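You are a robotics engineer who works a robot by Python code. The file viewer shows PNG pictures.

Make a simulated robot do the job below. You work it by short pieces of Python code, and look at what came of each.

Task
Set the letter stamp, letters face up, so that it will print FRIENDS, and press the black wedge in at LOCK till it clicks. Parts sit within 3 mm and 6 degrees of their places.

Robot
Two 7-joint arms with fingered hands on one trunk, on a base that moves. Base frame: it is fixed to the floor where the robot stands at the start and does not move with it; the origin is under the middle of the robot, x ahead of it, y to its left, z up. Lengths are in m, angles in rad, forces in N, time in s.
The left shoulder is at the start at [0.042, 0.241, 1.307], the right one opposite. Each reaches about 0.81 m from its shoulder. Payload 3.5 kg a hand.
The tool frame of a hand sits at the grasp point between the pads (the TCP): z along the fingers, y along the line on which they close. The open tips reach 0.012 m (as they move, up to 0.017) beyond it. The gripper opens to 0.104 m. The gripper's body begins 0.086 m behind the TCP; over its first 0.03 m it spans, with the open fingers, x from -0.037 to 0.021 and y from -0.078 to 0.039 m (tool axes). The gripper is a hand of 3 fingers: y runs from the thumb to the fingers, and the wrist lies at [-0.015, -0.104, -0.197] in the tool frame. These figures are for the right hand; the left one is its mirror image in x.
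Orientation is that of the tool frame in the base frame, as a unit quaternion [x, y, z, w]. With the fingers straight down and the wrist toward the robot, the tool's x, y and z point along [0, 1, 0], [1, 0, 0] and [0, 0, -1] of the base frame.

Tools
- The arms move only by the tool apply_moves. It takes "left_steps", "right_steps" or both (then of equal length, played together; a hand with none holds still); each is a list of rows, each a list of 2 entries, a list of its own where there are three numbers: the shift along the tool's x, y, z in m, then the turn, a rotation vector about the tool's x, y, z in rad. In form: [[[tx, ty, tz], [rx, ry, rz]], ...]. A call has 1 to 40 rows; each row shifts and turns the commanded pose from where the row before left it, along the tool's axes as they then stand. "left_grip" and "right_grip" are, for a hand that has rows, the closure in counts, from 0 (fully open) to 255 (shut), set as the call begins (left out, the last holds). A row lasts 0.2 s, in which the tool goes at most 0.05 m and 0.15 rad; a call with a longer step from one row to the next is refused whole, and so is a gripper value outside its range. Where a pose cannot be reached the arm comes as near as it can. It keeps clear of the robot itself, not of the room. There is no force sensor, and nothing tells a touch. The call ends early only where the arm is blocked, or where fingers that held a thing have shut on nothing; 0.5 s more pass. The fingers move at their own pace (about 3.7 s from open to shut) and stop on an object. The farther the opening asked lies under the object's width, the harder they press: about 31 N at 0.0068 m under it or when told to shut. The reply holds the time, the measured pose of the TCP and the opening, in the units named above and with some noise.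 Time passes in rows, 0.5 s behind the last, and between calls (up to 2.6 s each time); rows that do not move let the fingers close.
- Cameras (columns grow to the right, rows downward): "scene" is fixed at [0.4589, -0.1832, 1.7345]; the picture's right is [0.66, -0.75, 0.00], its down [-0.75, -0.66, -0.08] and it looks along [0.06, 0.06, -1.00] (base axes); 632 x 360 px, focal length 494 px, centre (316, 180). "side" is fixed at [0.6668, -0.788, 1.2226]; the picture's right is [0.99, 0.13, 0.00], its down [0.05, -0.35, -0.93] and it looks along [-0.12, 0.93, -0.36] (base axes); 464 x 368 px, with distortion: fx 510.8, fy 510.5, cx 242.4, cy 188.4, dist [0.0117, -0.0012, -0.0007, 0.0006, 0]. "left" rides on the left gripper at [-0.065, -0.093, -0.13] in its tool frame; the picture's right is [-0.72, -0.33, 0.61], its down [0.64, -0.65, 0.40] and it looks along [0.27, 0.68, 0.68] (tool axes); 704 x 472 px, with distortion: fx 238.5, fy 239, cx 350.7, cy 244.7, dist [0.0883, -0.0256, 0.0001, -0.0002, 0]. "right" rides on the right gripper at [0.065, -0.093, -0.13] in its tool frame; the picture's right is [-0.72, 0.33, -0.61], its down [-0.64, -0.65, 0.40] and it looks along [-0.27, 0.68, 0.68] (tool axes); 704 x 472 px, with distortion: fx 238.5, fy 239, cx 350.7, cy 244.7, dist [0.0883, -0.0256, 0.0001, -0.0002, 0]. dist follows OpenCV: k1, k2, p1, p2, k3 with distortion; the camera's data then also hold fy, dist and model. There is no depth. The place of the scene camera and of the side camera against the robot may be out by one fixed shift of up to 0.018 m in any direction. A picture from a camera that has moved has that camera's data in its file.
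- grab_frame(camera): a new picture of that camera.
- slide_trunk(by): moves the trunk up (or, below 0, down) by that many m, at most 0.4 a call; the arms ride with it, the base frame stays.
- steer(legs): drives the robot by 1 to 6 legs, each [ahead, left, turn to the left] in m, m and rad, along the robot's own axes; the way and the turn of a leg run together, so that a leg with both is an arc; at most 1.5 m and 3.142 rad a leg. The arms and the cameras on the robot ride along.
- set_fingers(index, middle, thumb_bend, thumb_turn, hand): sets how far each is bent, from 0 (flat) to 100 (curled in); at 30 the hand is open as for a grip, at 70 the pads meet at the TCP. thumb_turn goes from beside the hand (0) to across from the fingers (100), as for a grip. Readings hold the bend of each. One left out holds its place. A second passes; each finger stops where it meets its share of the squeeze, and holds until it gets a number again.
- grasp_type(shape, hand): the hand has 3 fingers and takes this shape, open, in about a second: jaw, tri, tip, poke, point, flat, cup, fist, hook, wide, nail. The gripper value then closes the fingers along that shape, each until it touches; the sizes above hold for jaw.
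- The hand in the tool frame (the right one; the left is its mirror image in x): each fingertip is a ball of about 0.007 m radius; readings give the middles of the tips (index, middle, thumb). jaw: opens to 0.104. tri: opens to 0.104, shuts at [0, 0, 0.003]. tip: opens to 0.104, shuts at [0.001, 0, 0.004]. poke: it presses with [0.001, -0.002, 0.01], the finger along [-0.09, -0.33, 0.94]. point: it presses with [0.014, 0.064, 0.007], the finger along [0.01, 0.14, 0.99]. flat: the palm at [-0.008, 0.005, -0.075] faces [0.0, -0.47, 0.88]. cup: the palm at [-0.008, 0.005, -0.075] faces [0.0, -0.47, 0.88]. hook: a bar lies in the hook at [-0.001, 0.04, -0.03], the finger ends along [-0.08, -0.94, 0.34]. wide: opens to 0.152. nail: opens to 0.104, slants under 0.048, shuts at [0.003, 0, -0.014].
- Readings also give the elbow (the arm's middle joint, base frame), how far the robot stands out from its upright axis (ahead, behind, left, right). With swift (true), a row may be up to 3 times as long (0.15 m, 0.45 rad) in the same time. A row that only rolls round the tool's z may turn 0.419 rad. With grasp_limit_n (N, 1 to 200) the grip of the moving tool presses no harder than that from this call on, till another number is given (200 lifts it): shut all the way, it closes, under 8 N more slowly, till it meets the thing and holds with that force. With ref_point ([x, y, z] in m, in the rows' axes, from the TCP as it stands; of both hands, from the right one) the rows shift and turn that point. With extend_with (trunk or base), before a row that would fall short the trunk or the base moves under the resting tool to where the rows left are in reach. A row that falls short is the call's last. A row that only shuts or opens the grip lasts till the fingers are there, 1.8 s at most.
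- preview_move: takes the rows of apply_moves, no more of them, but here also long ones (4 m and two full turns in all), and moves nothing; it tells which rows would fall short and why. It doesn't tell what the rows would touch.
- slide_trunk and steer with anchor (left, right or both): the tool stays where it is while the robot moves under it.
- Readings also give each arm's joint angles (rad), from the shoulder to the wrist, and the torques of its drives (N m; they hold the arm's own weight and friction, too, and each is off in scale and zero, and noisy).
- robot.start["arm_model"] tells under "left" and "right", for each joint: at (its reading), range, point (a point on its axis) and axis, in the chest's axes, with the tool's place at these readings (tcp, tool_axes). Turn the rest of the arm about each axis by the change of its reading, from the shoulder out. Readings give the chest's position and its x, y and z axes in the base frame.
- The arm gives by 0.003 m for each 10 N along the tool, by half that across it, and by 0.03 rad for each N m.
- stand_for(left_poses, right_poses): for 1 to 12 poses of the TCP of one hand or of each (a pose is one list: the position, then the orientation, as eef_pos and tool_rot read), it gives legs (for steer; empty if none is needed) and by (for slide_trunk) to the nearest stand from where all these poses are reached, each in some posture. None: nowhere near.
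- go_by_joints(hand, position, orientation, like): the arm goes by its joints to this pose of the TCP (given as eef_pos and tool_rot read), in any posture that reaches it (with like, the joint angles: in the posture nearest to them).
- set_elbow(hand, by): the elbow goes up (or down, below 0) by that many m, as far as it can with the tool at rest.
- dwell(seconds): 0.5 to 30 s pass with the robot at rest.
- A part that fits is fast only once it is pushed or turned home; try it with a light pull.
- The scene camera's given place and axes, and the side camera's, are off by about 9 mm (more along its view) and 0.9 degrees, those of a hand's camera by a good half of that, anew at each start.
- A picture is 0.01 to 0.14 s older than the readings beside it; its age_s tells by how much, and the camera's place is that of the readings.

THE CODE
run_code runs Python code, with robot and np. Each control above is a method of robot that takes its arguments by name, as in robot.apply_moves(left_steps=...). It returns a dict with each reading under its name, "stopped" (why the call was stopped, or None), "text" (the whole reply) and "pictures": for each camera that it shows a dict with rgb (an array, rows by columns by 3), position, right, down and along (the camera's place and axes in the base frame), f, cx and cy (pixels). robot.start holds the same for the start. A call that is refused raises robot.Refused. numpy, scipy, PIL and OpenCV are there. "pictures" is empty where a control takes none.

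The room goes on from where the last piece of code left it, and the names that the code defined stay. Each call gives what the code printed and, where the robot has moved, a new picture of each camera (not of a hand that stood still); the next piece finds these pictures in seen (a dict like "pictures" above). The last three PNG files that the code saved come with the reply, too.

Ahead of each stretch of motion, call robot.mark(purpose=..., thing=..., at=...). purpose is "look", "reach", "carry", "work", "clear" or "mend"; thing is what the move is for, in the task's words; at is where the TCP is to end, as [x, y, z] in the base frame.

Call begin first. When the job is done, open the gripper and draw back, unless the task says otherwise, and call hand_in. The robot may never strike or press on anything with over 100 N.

Request:
begin()

```text
The code runs in /workdir/runs/start0.
clock: 0.0
left_eef_pos: [0.4004, 0.0851, 1.0537]
left_tool_rot: [0.707, 0.707, 0.0, 0.001]
left_width: 0.1034
left_shape: jaw
left_bend: [30.0, 30.0, 30.0, 97.0]
left_fingertips: [[-0.0053, 0.0582, 0.0036], [0.0112, 0.0587, 0.0043], [0.0003, -0.0589, 0.0024]]
left_joint angles: [0.368, -0.096, -0.513, 2.276, -0.271, -2.009, 0.347]
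left_joint torques: [8.1, -3.76, 0.5, 4.15, -0.13, 0.57, 0.21]
left_elbow: [0.1559, 0.1994, 1.0292]
right_eef_pos: [0.41, -0.2792, 1.086]
right_tool_rot: [0.707, 0.707, -0.001, 0.0]
right_width: 0.1036
right_shape: jaw
right_bend: [30.0, 30.0, 30.0, 97.0]
right_fingertips: [[0.0062, 0.0581, 0.0027], [-0.0109, 0.0598, 0.0034], [-0.0003, -0.0589, 0.0021]]
right_joint angles: [0.401, 0.564, -0.051, 2.377, 0.557, -1.936, 0.459]
right_joint torques: [8.28, 4.34, 2.66, 2.33, -0.29, 0.54, 0.08]
right_elbow: [0.1541, -0.3999, 1.0779]
trunk travel left (down, up): [-0.402, 0.352]
robot x, y, heading: [-0.0019, -0.0002, 0.001]
stands out: [0.486, 0.24, 0.298, 0.471]
chest position: [0.022, 0.0009, 1.3067]
chest axes: [[0.9982, 0.0, -0.0605], [0.0, 1.0, 0.0], [0.0605, 0.0, 0.9982]]
at 0 s; pictures: scene, right, left, side
```

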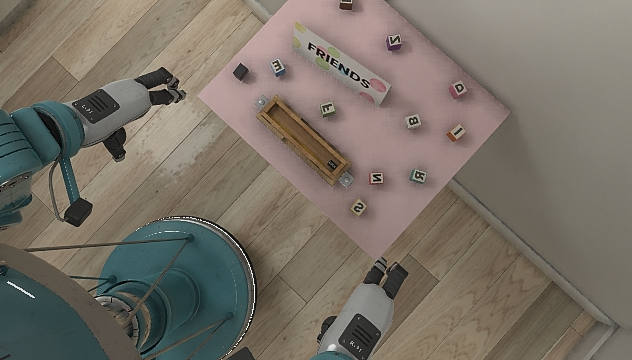

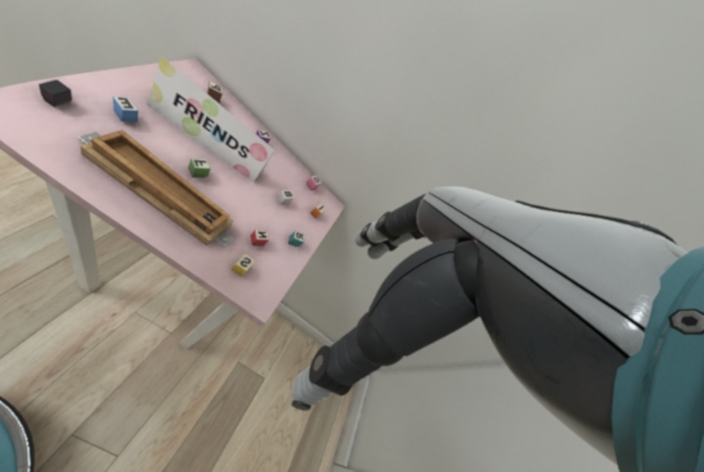

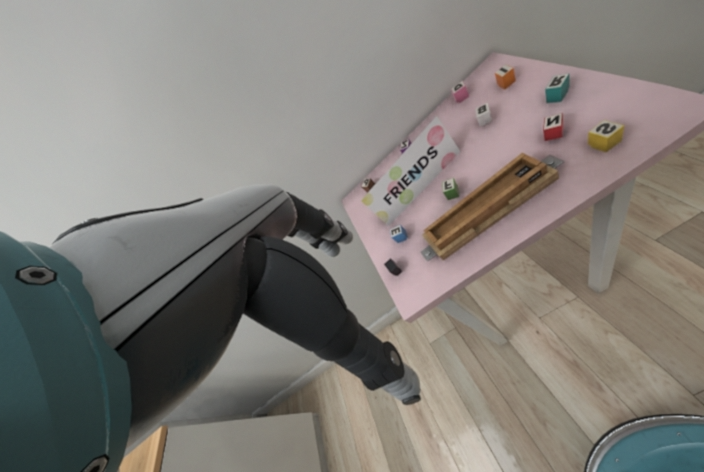

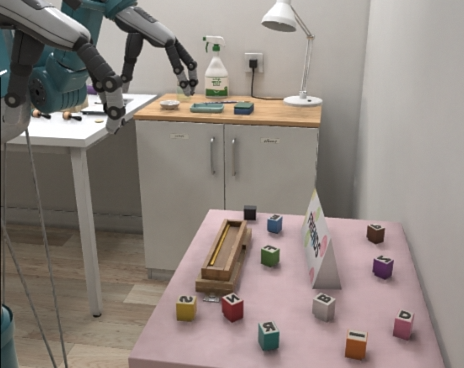

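```python
import cv2, os
from PIL import Image
print(robot.start.keys())
P=robot.start['pictures']
for k,v in P.items():
    print(k,{a:(b if a!='rgb' else b.shape) for a,b in v.items()})
def crop(pic,x0,y0,x1,y1,s,name):
    im=pic['rgb'][y0:y1,x0:x1]
    im=cv2.resize(im,None,fx=s,fy=s,interpolation=cv2.INTER_CUBIC)
    Image.fromarray(im).save(name)
crop(P['scene'],190,0,520,270,4,'a.png')
crop(P['side'],130,180,464,368,4,'b.png')
crop(P['left'],340,40,704,330,4,'c.png')
print(robot.start['arm_model'])
print([m for m in dir(robot) if not m.startswith('_')])
```

```text
dict_keys(['stopped', 'text', 'clock', 'left_eef_pos', 'left_tool_rot', 'left_width', 'left_shape', 'left_bend', 'left_fingertips', 'left_joint angles', 'left_joint torques', 'left_elbow', 'right_eef_pos', 'right_tool_rot', 'right_width', 'right_shape', 'right_bend', 'right_fingertips', 'right_joint angles', 'right_joint torques', 'right_elbow', 'trunk travel left (down, up)', 'robot x, y, heading', 'stands out', 'chest position', 'chest axes', 'pictures', 'arm_model'])
scene {'position': array([ 0.4589, -0.1832,  1.7345]), 'right': array([ 0.6636, -0.7481,  0.    ]), 'down': array([-0.7455, -0.6612, -0.084 ]), 'along': array([ 0.0628,  0.0557, -0.9965]), 'f': 494.5, 'cx': 316.0, 'cy': 180.0, 'age_s': 0.071, 'rgb': (360, 632, 3)}
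right {'position': array([ 0.3183, -0.2144,  1.2173]), 'right': array([ 0.3265, -0.719 ,  0.6135]), 'down': array([-0.652 , -0.6413, -0.4045]), 'along': array([ 0.6843, -0.2679, -0.6782]), 'f': 238.5, 'cx': 350.7, 'cy': 244.7, 'fy': 239.0, 'dist': array([ 0.0883, -0.0256,  0.0001, -0.0002,  0.    ]), 'model': 'radial', 'age_s': 0.039, 'rgb': (472, 704, 3)}
left {'position': array([0.3074, 0.0193, 1.184 ]), 'right': array([-0.3252, -0.7194, -0.6138]), 'down': array([-0.6536,  0.6401, -0.404 ]), 'along': array([ 0.6836,  0.2698, -0.6782]), 'f': 238.5, 'cx': 350.7, 'cy': 244.7, 'fy': 239.0, 'dist': array([ 0.0883, -0.0256,  0.0001, -0.0002,  0.    ]), 'model': 'radial', 'age_s': 0.031, 'rgb': (472, 704, 3)}
side {'position': array([ 0.6668, -0.788 ,  1.2226]), 'right': array([0.991 , 0.1336, 0.    ]), 'down': array([ 0.0479, -0.355 , -0.9336]), 'along': array([-0.1247,  0.9253, -0.3582]), 'f': 510.8, 'cx': 242.4, 'cy': 188.4, 'fy': 510.5, 'dist': array([ 0.0117, -0.0012, -0.0007,  0.0006,  0.    ]), 'model': 'radial', 'age_s': 0.095, 'rgb': (368, 464, 3)}
{'left': {'at': [0.36896, -0.09669, -0.51295, 2.27661, -0.27035, -2.00852, 0.34819], 'range': [[-1.15192, 2.96706], [-0.40143, 2.56563], [-2.56563, 2.56563], [0.03491, 2.51327], [-2.86234, 2.86234], [-2.00713, 2.00713], [-3.00197, 3.00197]], 'point': [[0.02, 0.1735, 0.0], [0.02, 0.2405, 0.0], [0.0525, 0.2318, -0.084], [0.1511, 0.1973, -0.2697], [0.207, 0.1586, -0.2053], [0.2775, 0.1001, -0.0397], [0.3132, 0.1001, -0.0815]], 'axis': [[0.0, -1.0, 0.0], [0.9327, 0.0, 0.3607], [-0.359, 0.0966, 0.9283], [-0.4881, -0.8672, -0.0985], [-0.3725, 0.3091, -0.875], [-0.2595, -0.94, -0.2215], [-0.6491, -0.0001, 0.7607]], 'slides': [False, False, False, False, False, False, False], 'tcp': [0.3937, 0.085, -0.2302], 'tool_axes': [[0.0, 1.0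, 0.0001], [0.9982, 0.0, 0.0605], [0.0605, 0.0001, -0.9982]]}, 'right': {'at': [0.40108, 0.56304, -0.05044, 2.37749, 0.55641, -1.93574, 0.45955], 'range': [[-1.15192, 2.96706], [-0.40143, 2.56563], [-2.56563, 2.56563], [0.03491, 2.51327], [-2.86234, 2.86234], [-2.00713, 2.00713], [-3.00197, 3.00197]], 'point': [[0.02, -0.1735, 0.0], [0.02, -0.2405, 0.0], [0.0499, -0.2888, -0.0704], [0.1463, -0.4003, -0.2243], [0.2082, -0.3731, -0.1596], [0.2849, -0.2945, -0.0054], [0.3206, -0.2945, -0.0472]], 'axis': [[0.0, -1.0, 0.0], [-0.9206, 0.0, -0.3904], [0.3302, -0.5338, -0.7785], [-0.1617, -0.8445, 0.5105], [0.405, 0.4149, 0.8147], [0.338, -0.8959, 0.2883], [0.6491, 0.0001, -0.7607]], 'slides': [False, False, False, False, False, False, False], 'tcp': [0.4011, -0.2794, -0.1959], 'tool_axes': [[-0.0006, 1.0, -0.0004], [0.9982, 0.0006, 0.0606], [0.0606, -0.0003, -0.9982]]}}
['Refused', 'start']
at 0 s; pictures: a.png, b.png, c.png
```

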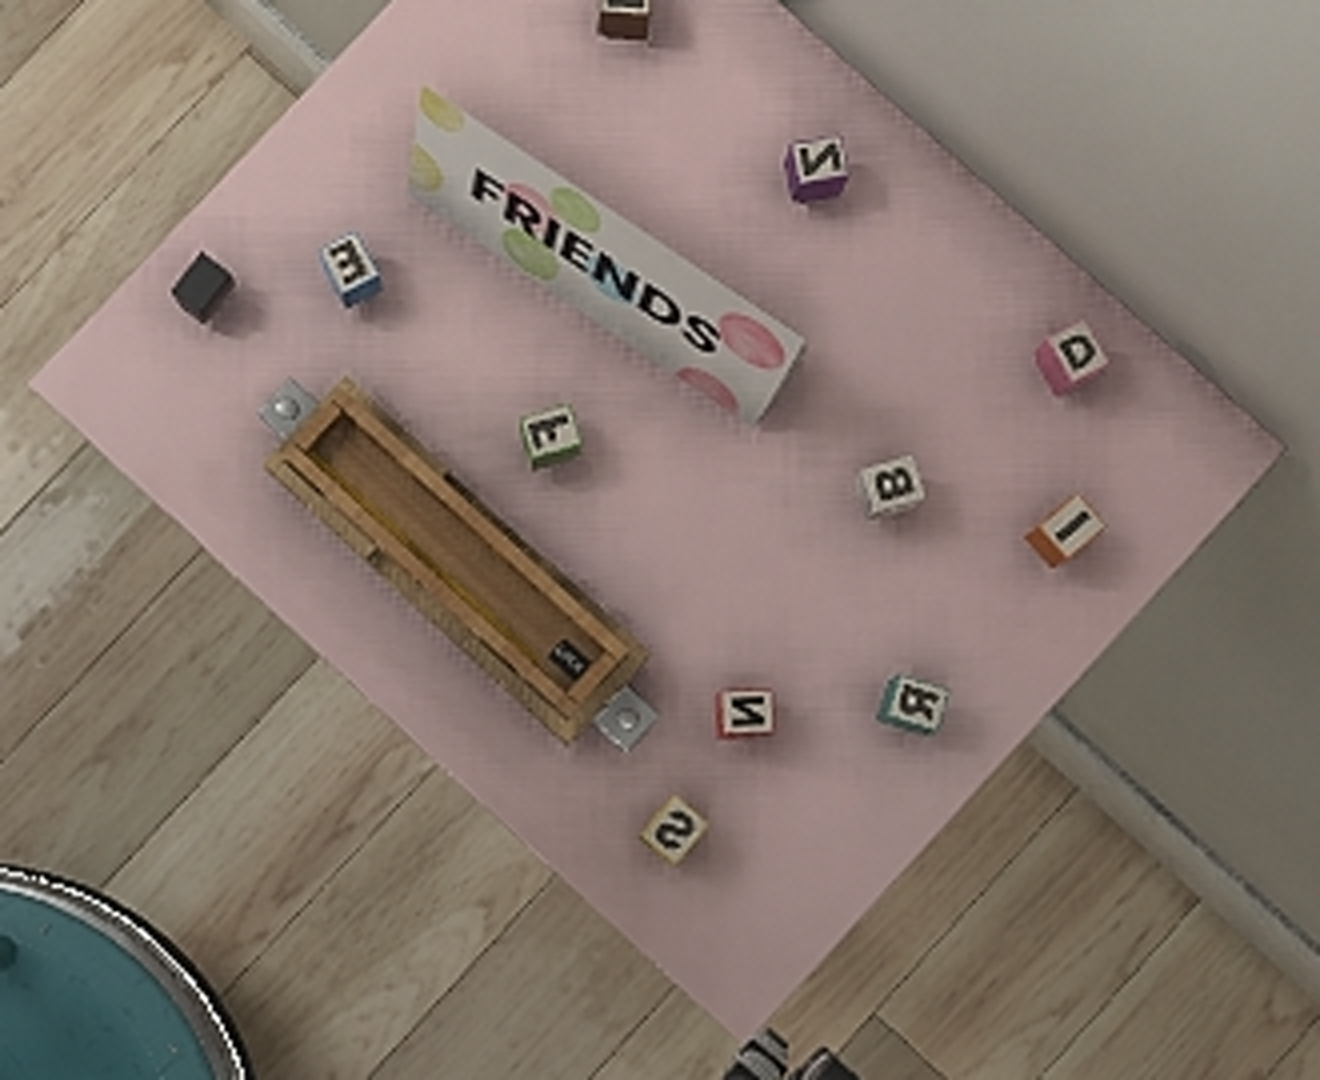

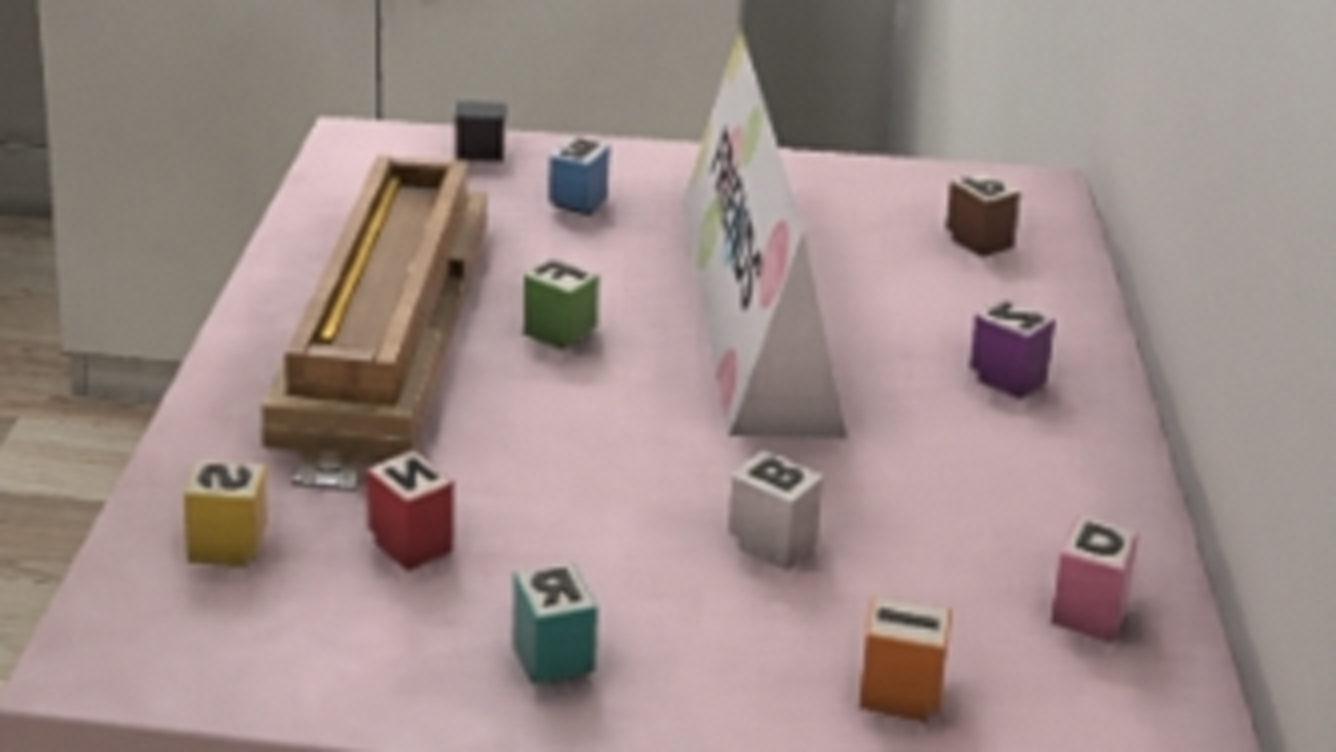

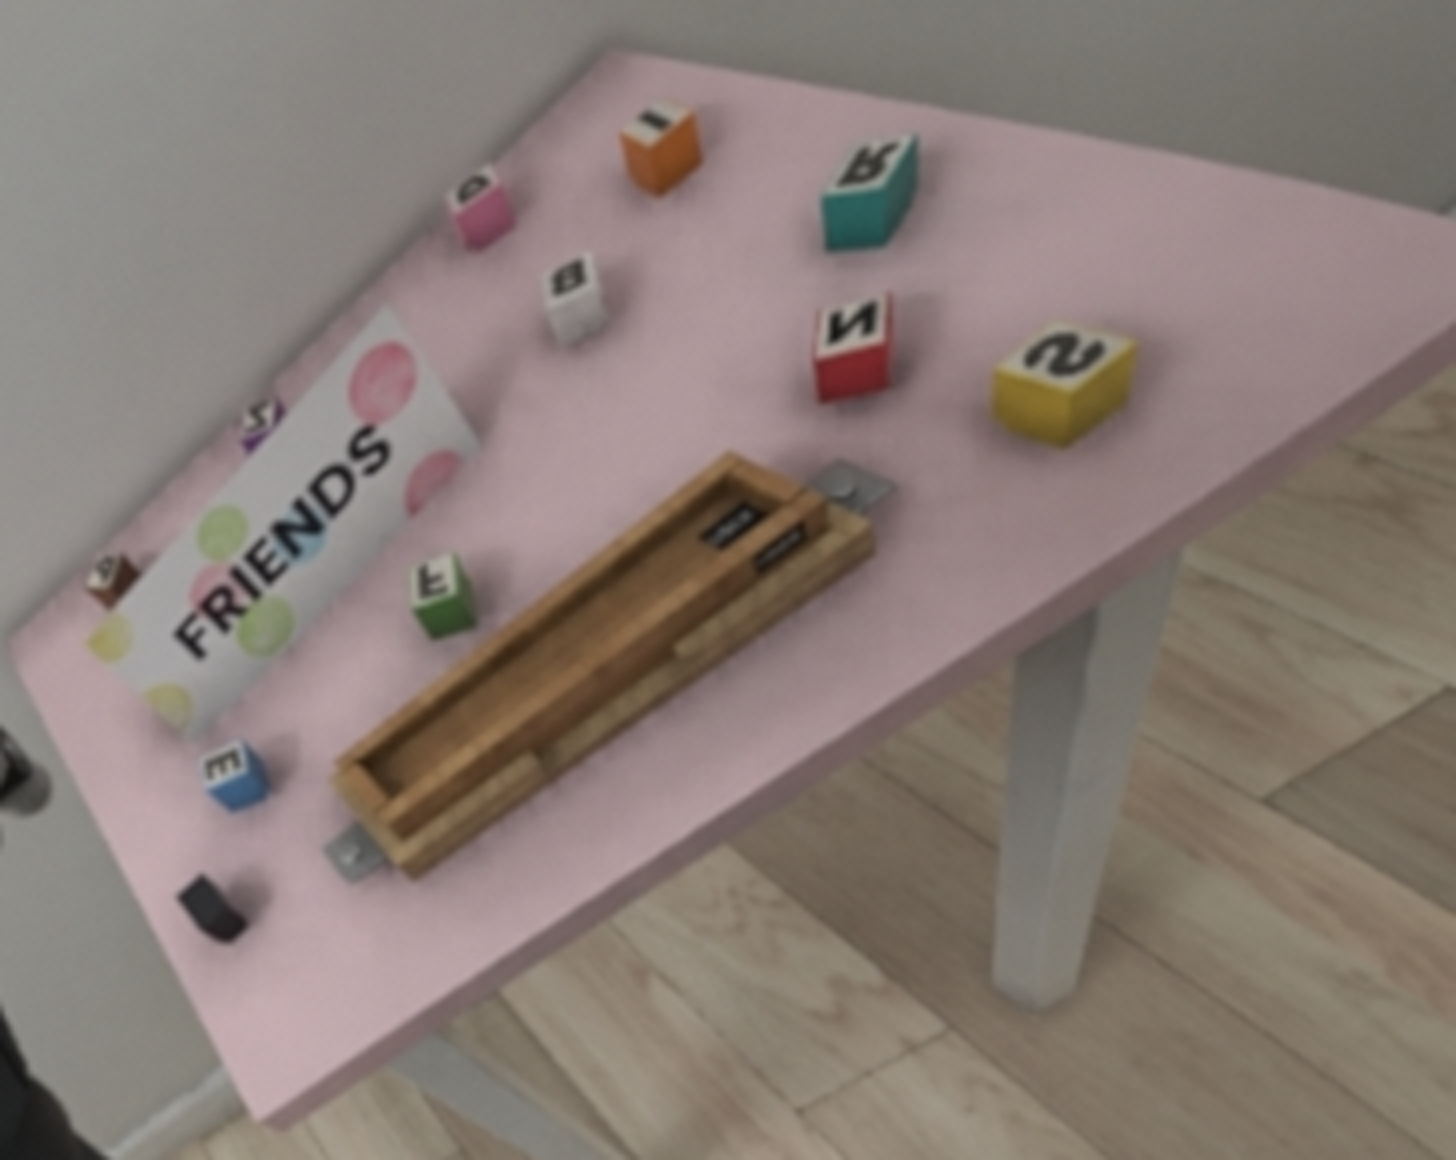

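```python
def avg(cam,n=8):
    ims=[]
    for i in range(n):
        r=robot.grab_frame(camera=cam); p=r['pictures'][cam]; ims.append(p['rgb'].astype(float))
    p=dict(p); p['rgbf']=np.mean(ims,0); p['rgb']=np.clip(p['rgbf']+.5,0,255).astype(np.uint8)
    return p,r
A={}
for c in ['scene','side','left','right']:
    A[c],r=avg(c,8)
print(r['text'])
def crop(pic,x0,y0,x1,y1,s,name,gain=1.0,grid=0):
    im=np.clip(pic.get('rgbf',pic['rgb'])[y0:y1,x0:x1].astype(np.float32)*gain,0,255)
    im=np.clip(cv2.resize(im,None,fx=s,fy=s,interpolation=cv2.INTER_LANCZOS4),0,255).astype(np.uint8)
    if name: Image.fromarray(im).save(name)
    return im
crop(A['side'],165,195,295,360,8,'a.png',1.2)
crop(A['side'],300,210,430,368,8,'b.png',1.2)
crop(A['right'],30,55,350,290,4,'c.png',1.2)
```

```text
taken
at 0 s; pictures: a.png, b.png, c.png
```

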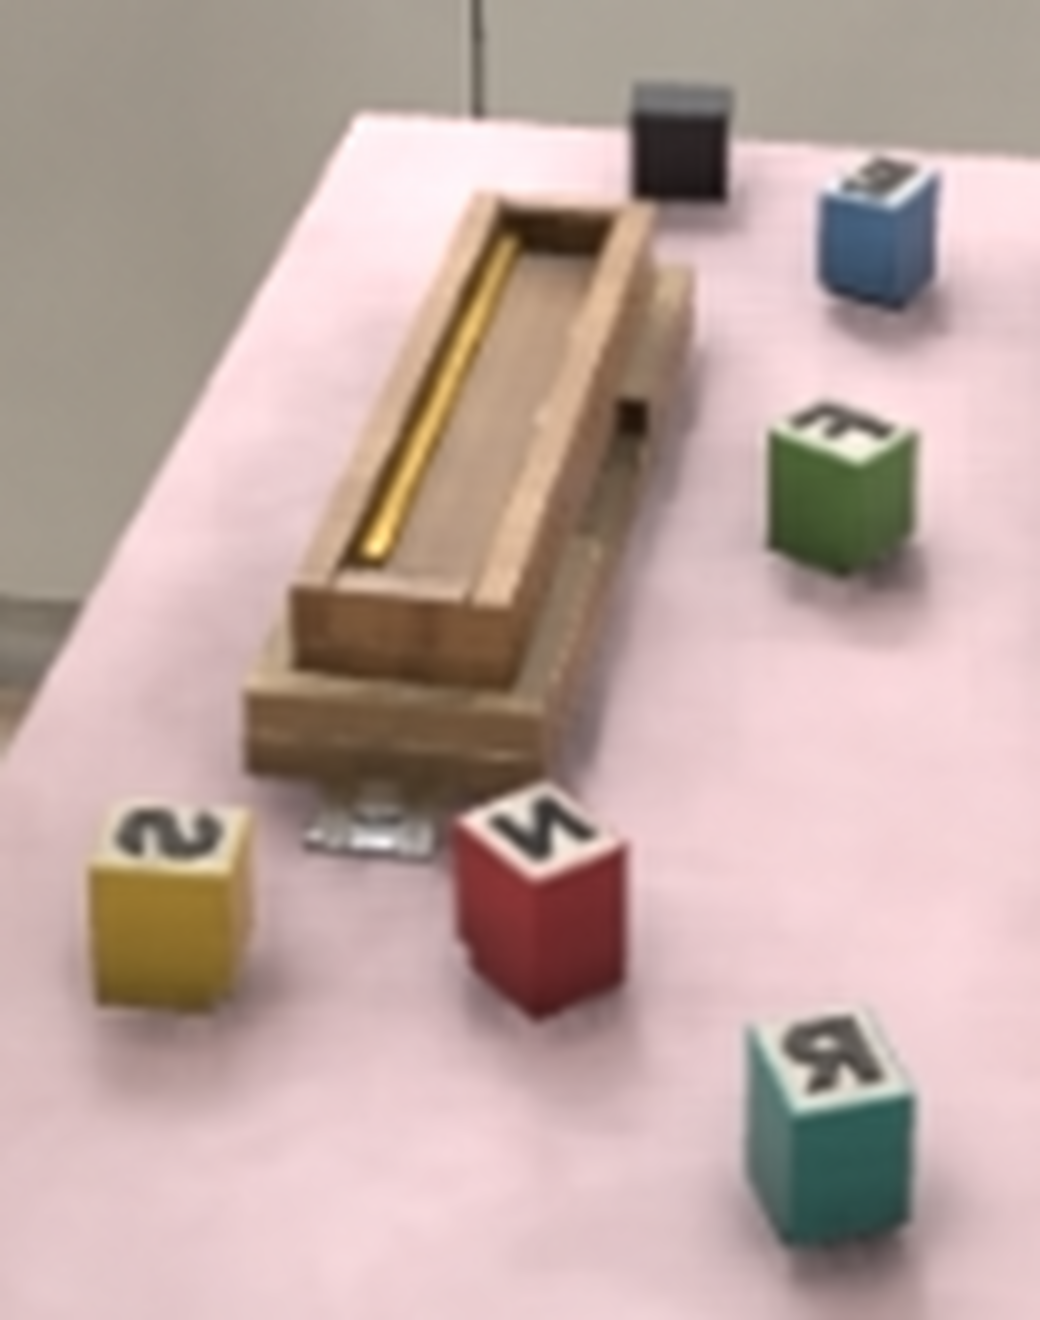

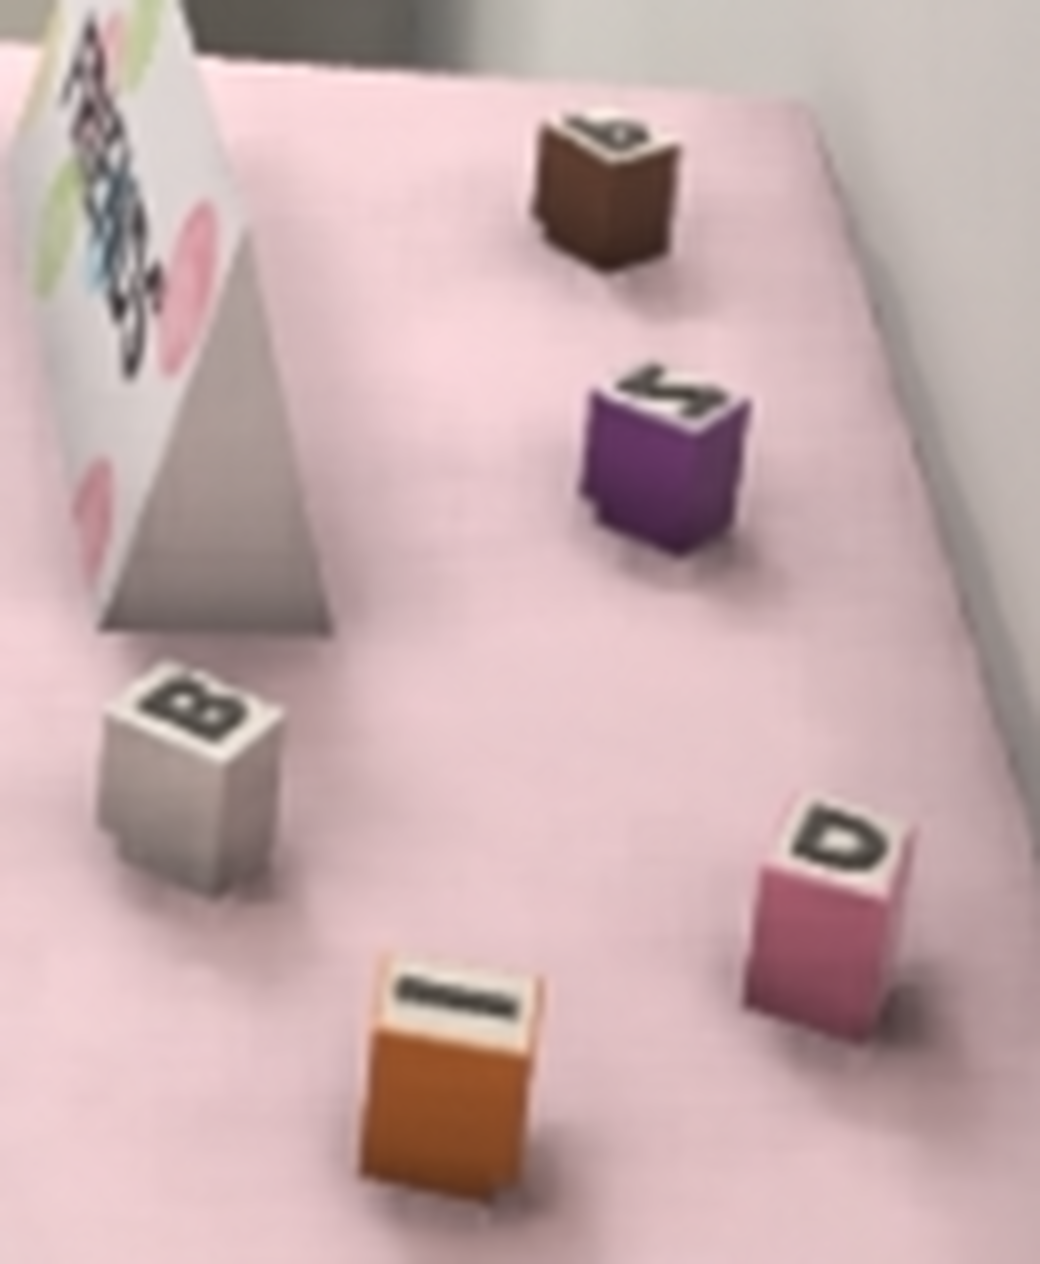

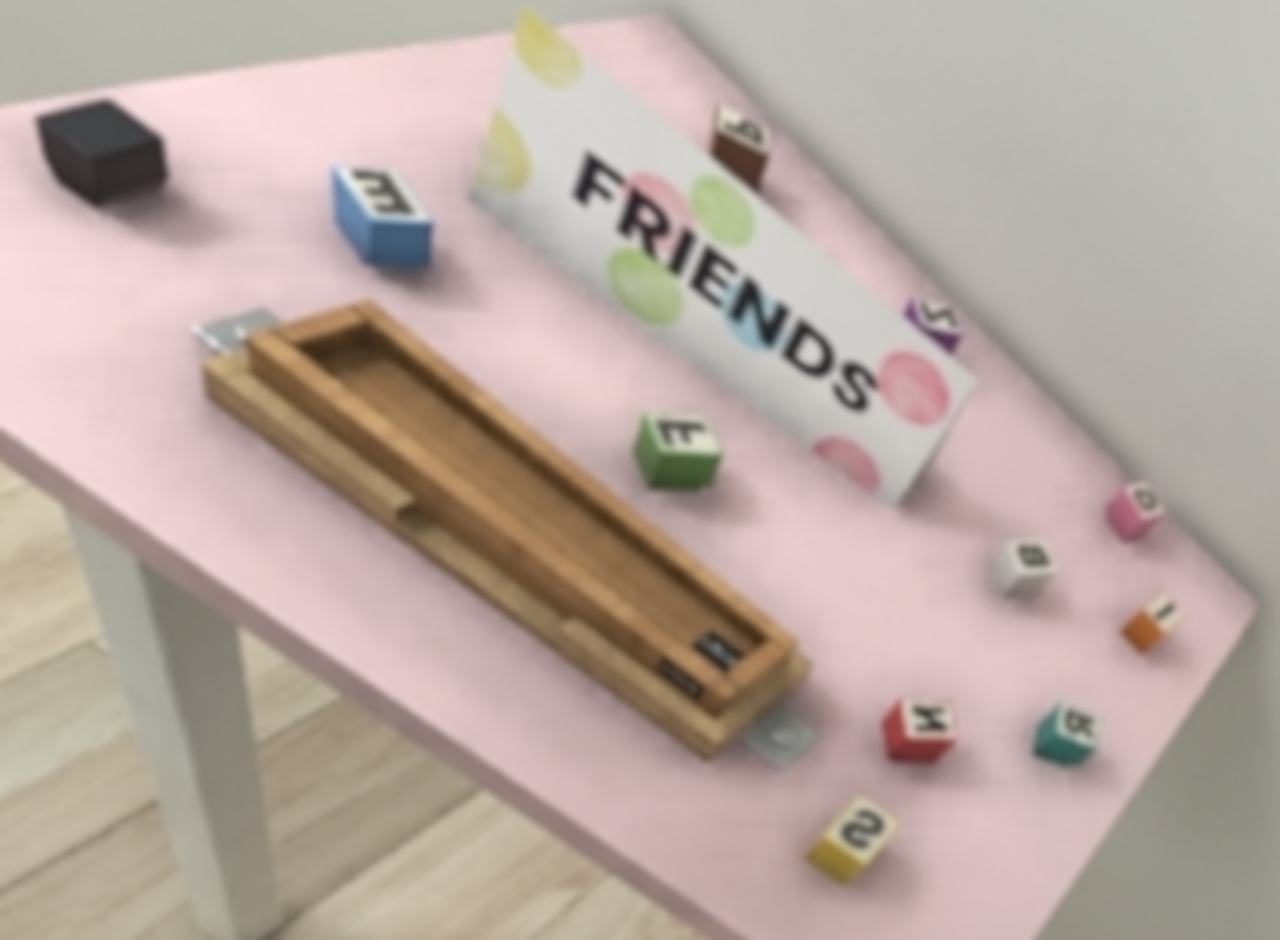

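```python
crop(A['scene'],225,50,365,200,8,'a.png',1.3)
crop(A['scene'],335,70,475,225,8,'b.png',1.3)
crop(A['left'],375,110,635,285,5,'c.png',1.3)
```

```text
at 0 s; pictures: a.png, b.png, c.png
```

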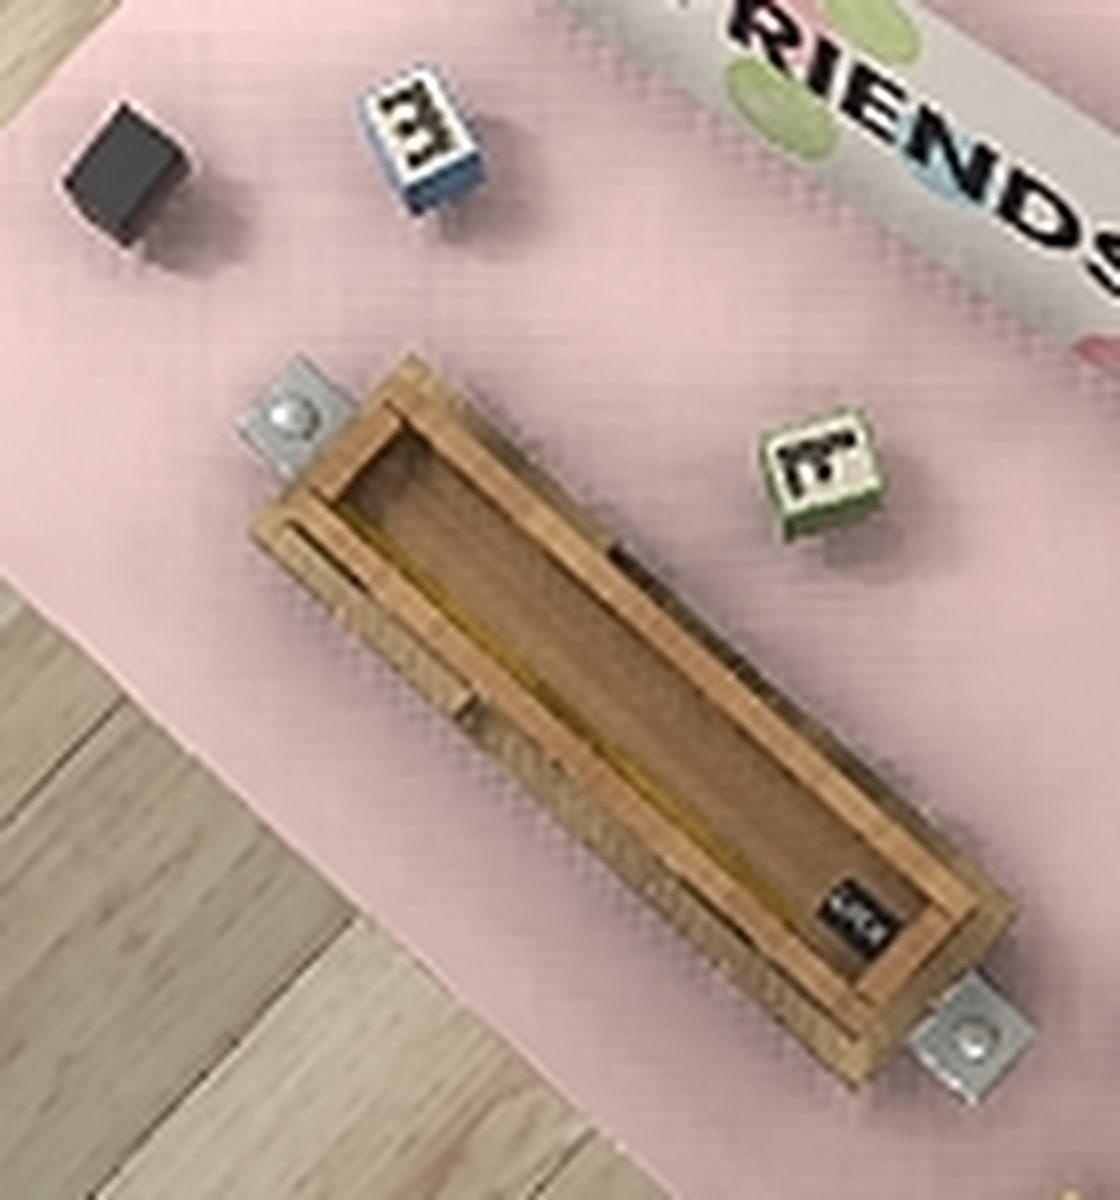

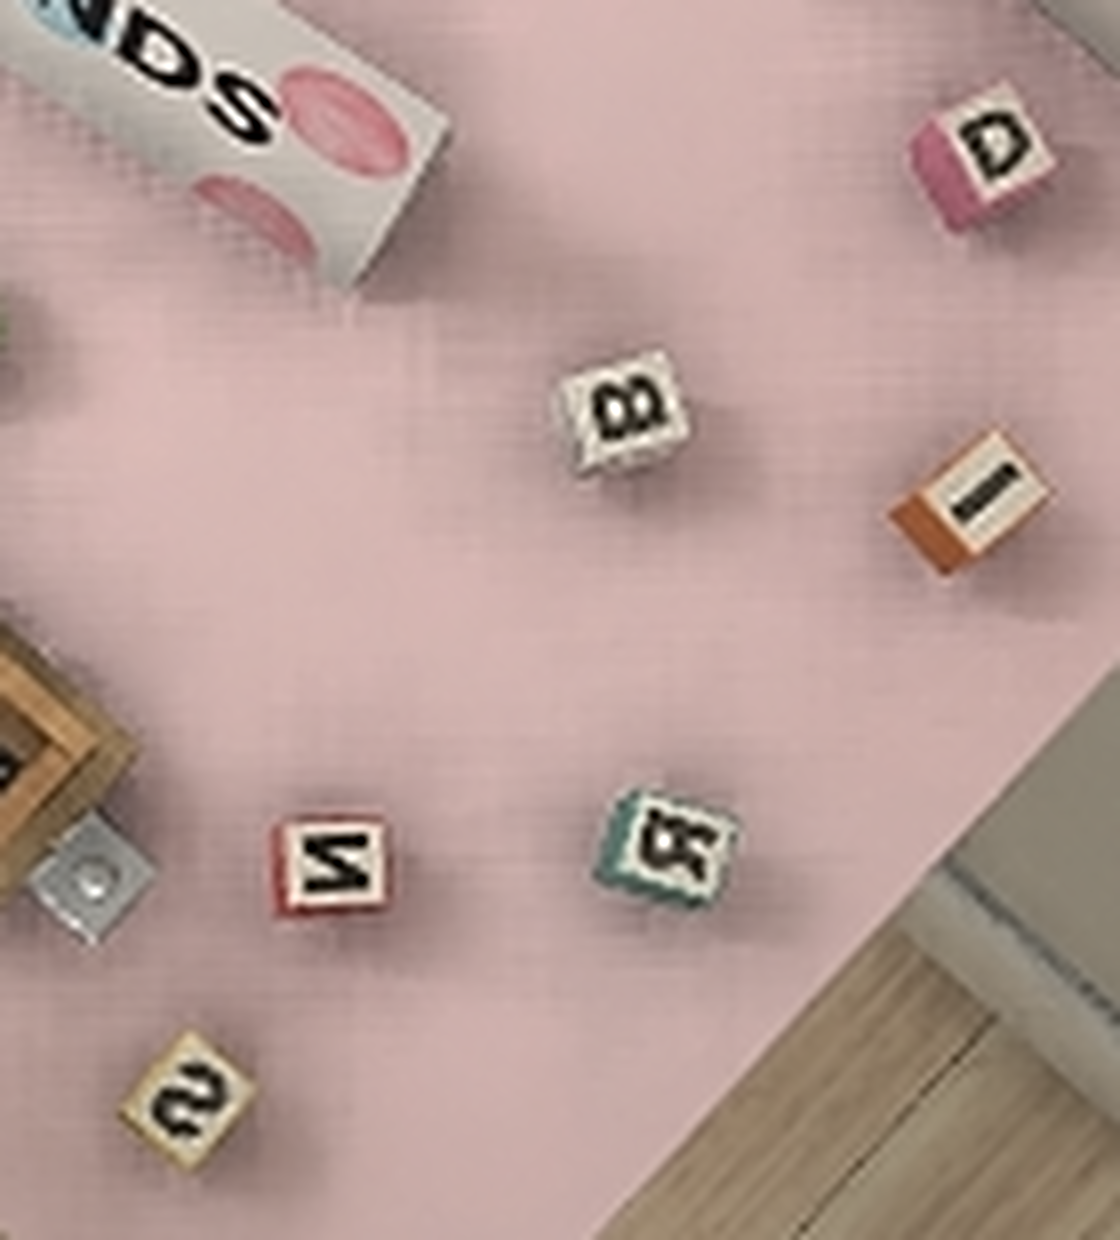

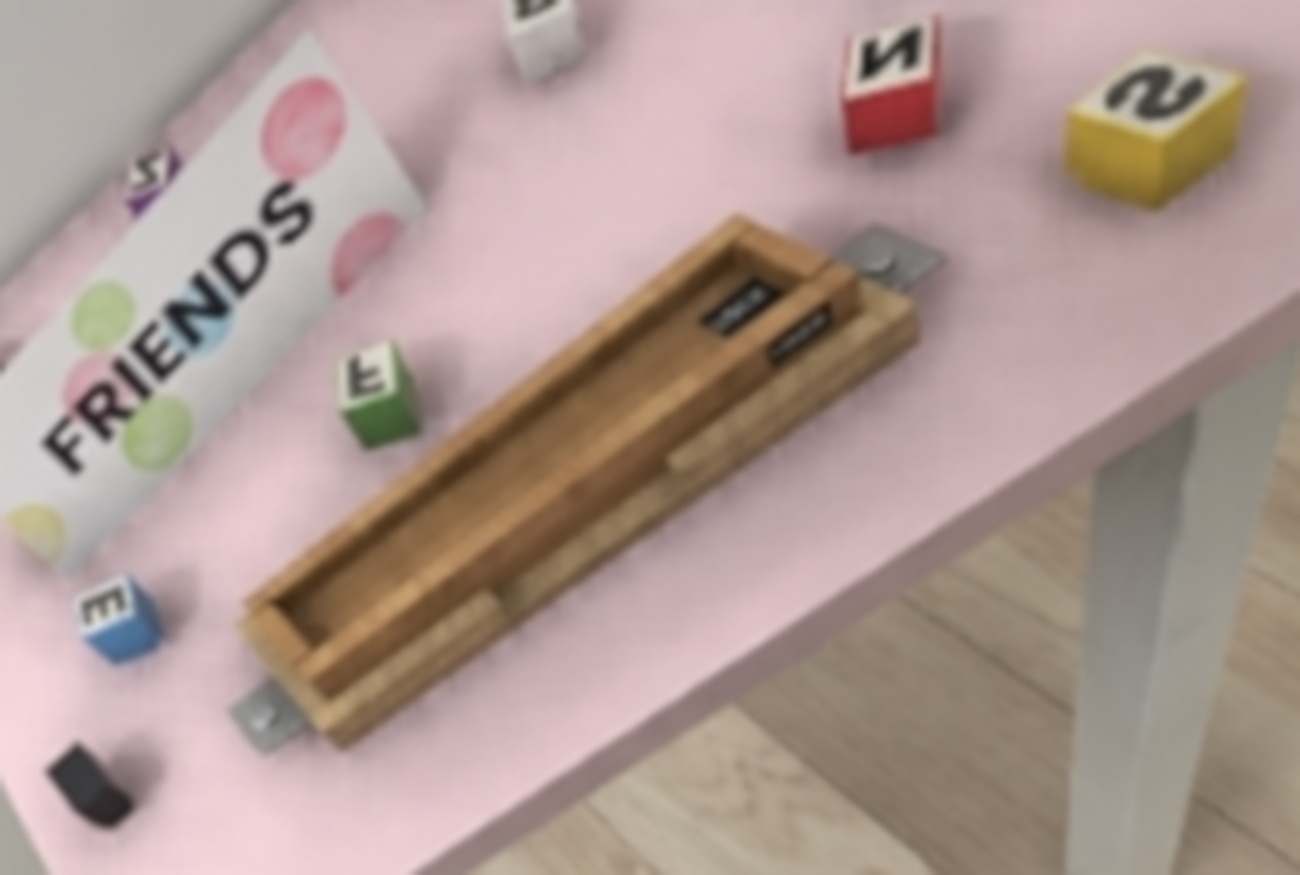

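```python
from scipy.spatial.transform import Rotation as Rot
from scipy.optimize import least_squares
np.set_printoptions(precision=4,suppress=True,linewidth=160)
def camR(p): 
    M=np.array([p['right'],p['down'],p['along']]).T
    u,s,vt=np.linalg.svd(M); return u@vt
def proj(p,X,corr=None):
    R=camR(p); t=np.array(p['position'],float)
    if corr is not None:
        t=t+R@corr[:3]; R=R@Rot.from_rotvec(corr[3:6]).as_matrix()
    Xc=(np.atleast_2d(X)-t)@R
    x=Xc[:,0]/Xc[:,2]; y=Xc[:,1]/Xc[:,2]
    if 'dist' in p:
        k1,k2,p1,p2,k3=p['dist']; r2=x*x+y*y; f=1+k1*r2+k2*r2**2+k3*r2**3
        x,y=x*f+2*p1*x*y+p2*(r2+2*x*x), y*f+p1*(r2+2*y*y)+2*p2*x*y
    return np.stack([p['f']*x+p['cx'],p.get('fy',p['f'])*y+p['cy']],1)
def ray(p,uv,corr=None):
    R=camR(p); t=np.array(p['position'],float)
    if corr is not None:
        t=t+R@corr[:3]; R=R@Rot.from_rotvec(corr[3:6]).as_matrix()
    K=np.array([[p['f'],0,p['cx']],[0,p.get('fy',p['f']),p['cy']],[0,0,1.]])
    xy=cv2.undistortPointsIter(np.array(uv,float).reshape(1,1,2),K,np.array(p.get('dist',np.zeros(5)),float),None,None,(3,100,1e-9)).ravel()
    d=R@np.array([xy[0],xy[1],1]); return t,d/np.linalg.norm(d)
def onz(p,uv,z,corr=None):
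    t,d=ray(p,uv,corr); return t+d*(z-t[2])/d[2]
obs=[]
def add(cam,x0,y0,s,**k):
    for n,(u,v) in k.items(): obs.append((cam,n,np.array([x0+u/s,y0+v/s])))
add('scene',225,50,8,hFL=(403,378),hNL=(285,505),hFR=(980,905),hNR=(858,1038),E=(418,123),F=(820,463),W=(122,165),sL=(293,417),sR=(975,1038))
add('scene',335,70,8,D=(997,143),B=(630,408),I=(985,492),N=(337,862),R=(677,843),S=(190,1100),apR=(447,125),cbR=(350,292))
add('scene',190,0,4,tNL=(30,385),tFR=(1287,450),tNR=(748,1043),apL=(424,86),Z=(820,157))
add('side',165,195,8,hNL=(478,193),hFL=(655,203),hNR=(291,588),hFR=(515,604),W=(682,100),E=(880,180),F=(843,430),S=(170,835),N=(543,828),R=(830,1058))
add('side',300,210,8,B=(195,708),I=(457,998),D=(840,840),Z=(670,393),P=(608,133),apR=(248,228),cbR=(102,630))
add('side',130,180,4,tNL=(320,118),tFL=(1085,170),apL=(740,30))
add('right',30,55,4,hNL=(247,335),hFL=(366,299),hFR=(797,641),hNR=(727,697),W=(92,128),E=(382,193),F=(683,432),S=(862,828),N=(928,718),R=(1078,720),B=(1032,555),I=(1163,610),D=(1143,498),apR=(976,378),cbR=(893,505),apL=(527,8),tFL=(665,12),tFR=(1258,603),sR=(782,738),sL=(238,332),P=(742,128))
add('left',375,110,5,hFL=(245,605),hNL=(315,682),hFR=(738,213),hNR=(858,275),W=(77,770),E=(104,605),F=(366,378),N=(890,52),S=(1155,92),apR=(308,32),cbR=(425,207),sL=(265,718),sR=(880,260))
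add('left',340,40,4,I=(657,120),D=(473,187),B=(569,276),R=(868,165),tNL=(262,1120),tFR=(612,48),tFL=(10,645))
names=sorted({o[1] for o in obs}); cams=['scene','side','left','right']
def tri(n):
    Am=np.zeros((3,3));b=np.zeros(3)
    for c,m,uv in obs:
        if m==n:
            t,d=ray(A[c],uv); M=np.eye(3)-np.outer(d,d); Am+=M;b+=M@t
    return np.linalg.solve(Am,b)
X0=np.array([tri(n) for n in names])
sig={'scene':[.01,.01,.012,.01,.01,.01],'side':[.01,.01,.012,.01,.01,.01],'left':[.003,.003,.004,.006,.006,.006],'right':[.003,.003,.004,.006,.006,.006]}
def res(v):
    C=v[:24].reshape(4,6); X=v[24:].reshape(-1,3); r=[]
    for c,n,uv in obs: r+=list((proj(A[c],X[names.index(n)],C[cams.index(c)])[0]-uv)/.4)
    for i,c in enumerate(cams): r+=list(C[i]/sig[c])
    return np.array(r)
s=least_squares(res,np.r_[np.zeros(24),X0.ravel()],loss='soft_l1')
C=dict(zip(cams,s.x[:24].reshape(4,6))); X=dict(zip(names,s.x[24:].reshape(-1,3)))
for c in cams: print(c,C[c])
for n in names: print(n,X[n])
rr=res(s.x)[:2*len(obs)].reshape(-1,2)*.4
print(np.sqrt((rr**2).mean()),[(o[0],o[1],r.round(1)) for o,r in zip(obs,rr) if np.abs(r).max()>.8])
```

```text
scene [ 0.0003 -0.0019  0.0168 -0.0083 -0.0127  0.0014]
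side [ 0.006   0.0046 -0.0006 -0.0086 -0.0028 -0.0057]
left [-0.0014 -0.0006 -0.0012  0.0003 -0.0034  0.0069]
right [-0.0004  0.0012 -0.0004  0.      0.0081 -0.0036]
B [ 0.7032 -0.1896  0.8264]
D [ 0.8052 -0.2124  0.8263]
E [0.6163 0.0665 0.8248]
F [ 0.6182 -0.0556  0.8247]
I [ 0.7415 -0.2627  0.8264]
N [ 0.5806 -0.2078  0.8265]
P [0.796  0.0541 0.8245]
R [ 0.6345 -0.2625  0.826 ]
S [ 0.5185 -0.2185  0.8261]
W [0.5639 0.1132 0.8211]
Z [ 0.7962 -0.0641  0.825 ]
apL [0.6857 0.0766 0.8837]
apR [ 0.7097 -0.1196  0.8828]
cbR [ 0.6886 -0.1223  0.798 ]
hFL [0.5685 0.0271 0.8332]
hFR [ 0.5651 -0.1495  0.8341]
hNL [0.5289 0.0276 0.833 ]
hNR [ 0.5247 -0.1487  0.8338]
sL [0.5463 0.0488 0.8026]
sR [ 0.5436 -0.1695  0.8011]
tFL [0.8549 0.1395 0.7967]
tFR [ 0.8452 -0.3166  0.7969]
tNL [0.4767 0.1487 0.7955]
tNR [ 0.4919 -0.7068 -2.0655]
0.30648702297619834 [('scene', 'sL', array([-1. ,  0.3])), ('right', 'W', array([ 0.9, -0.2])), ('right', 'sL', array([ 1. , -0.1])), ('left', 'hNL', array([-1.2, -0.4])), ('left', 'W', array([0.4, 1.8]))]
at 0 s; pictures: none, as the robot has not moved
```

```python
def rect(p,corr,cx,cy,z,hx,hy,ppm=8000,gain=1.2,grid=.01):
    # picture up = +x, left = +y
    H=int(2*hx*ppm);W=int(2*hy*ppm)
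    xs=cx+hx-(np.arange(H)+.5)/ppm; ys=cy+hy-(np.arange(W)+.5)/ppm
    XX,YY=np.meshgrid(xs,ys,indexing='ij')
    uv=proj(p,np.stack([XX.ravel(),YY.ravel(),np.full(XX.size,z)],1),corr).reshape(H,W,2).astype(np.float32)-.5
    im=cv2.remap(p.get('rgbf',p['rgb']).astype(np.float32),uv[...,0],uv[...,1],cv2.INTER_CUBIC)
    im=np.clip(im*gain,0,255).astype(np.uint8)
    if grid:
        for gx in np.arange(np.ceil((cx-hx)/grid),np.floor((cx+hx)/grid)+1)*grid:
            v=int((cx+hx-gx)*ppm); cv2.putText(im,'%d'%round(gx*1000),(0,v+4),0,.4,(0,0,255),1)
            for gy in np.arange(np.ceil((cy-hy)/grid),np.floor((cy+hy)/grid)+1)*grid:
                u=int((cy+hy-gy)*ppm); cv2.circle(im,(u,v),1,(0,0,255),-1)
                cv2.putText(im,'%d'%round(gy*1000),(u-15,10),0,.4,(0,0,255),1)
    return im
def save(im,n): Image.fromarray(im).save(n)
save(np.vstack([rect(A[c],C[c],.547,-.06,.8335,.03,.10,6000) for c in cams]),'a.png')
save(np.vstack([np.hstack([rect(A[c],C[c],*X[n],.022,.022,4200,grid=0) for n in 'SDNEIRFW']) for c in cams]),'b.png')
save(np.hstack([crop(A['right'],270,170,520,430,3,None,1.4),crop(A['side'],0,0,195,195,4,None,1.2)]),'c.png')
```

```text
at 0 s; pictures: a.png, b.png, c.png
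```

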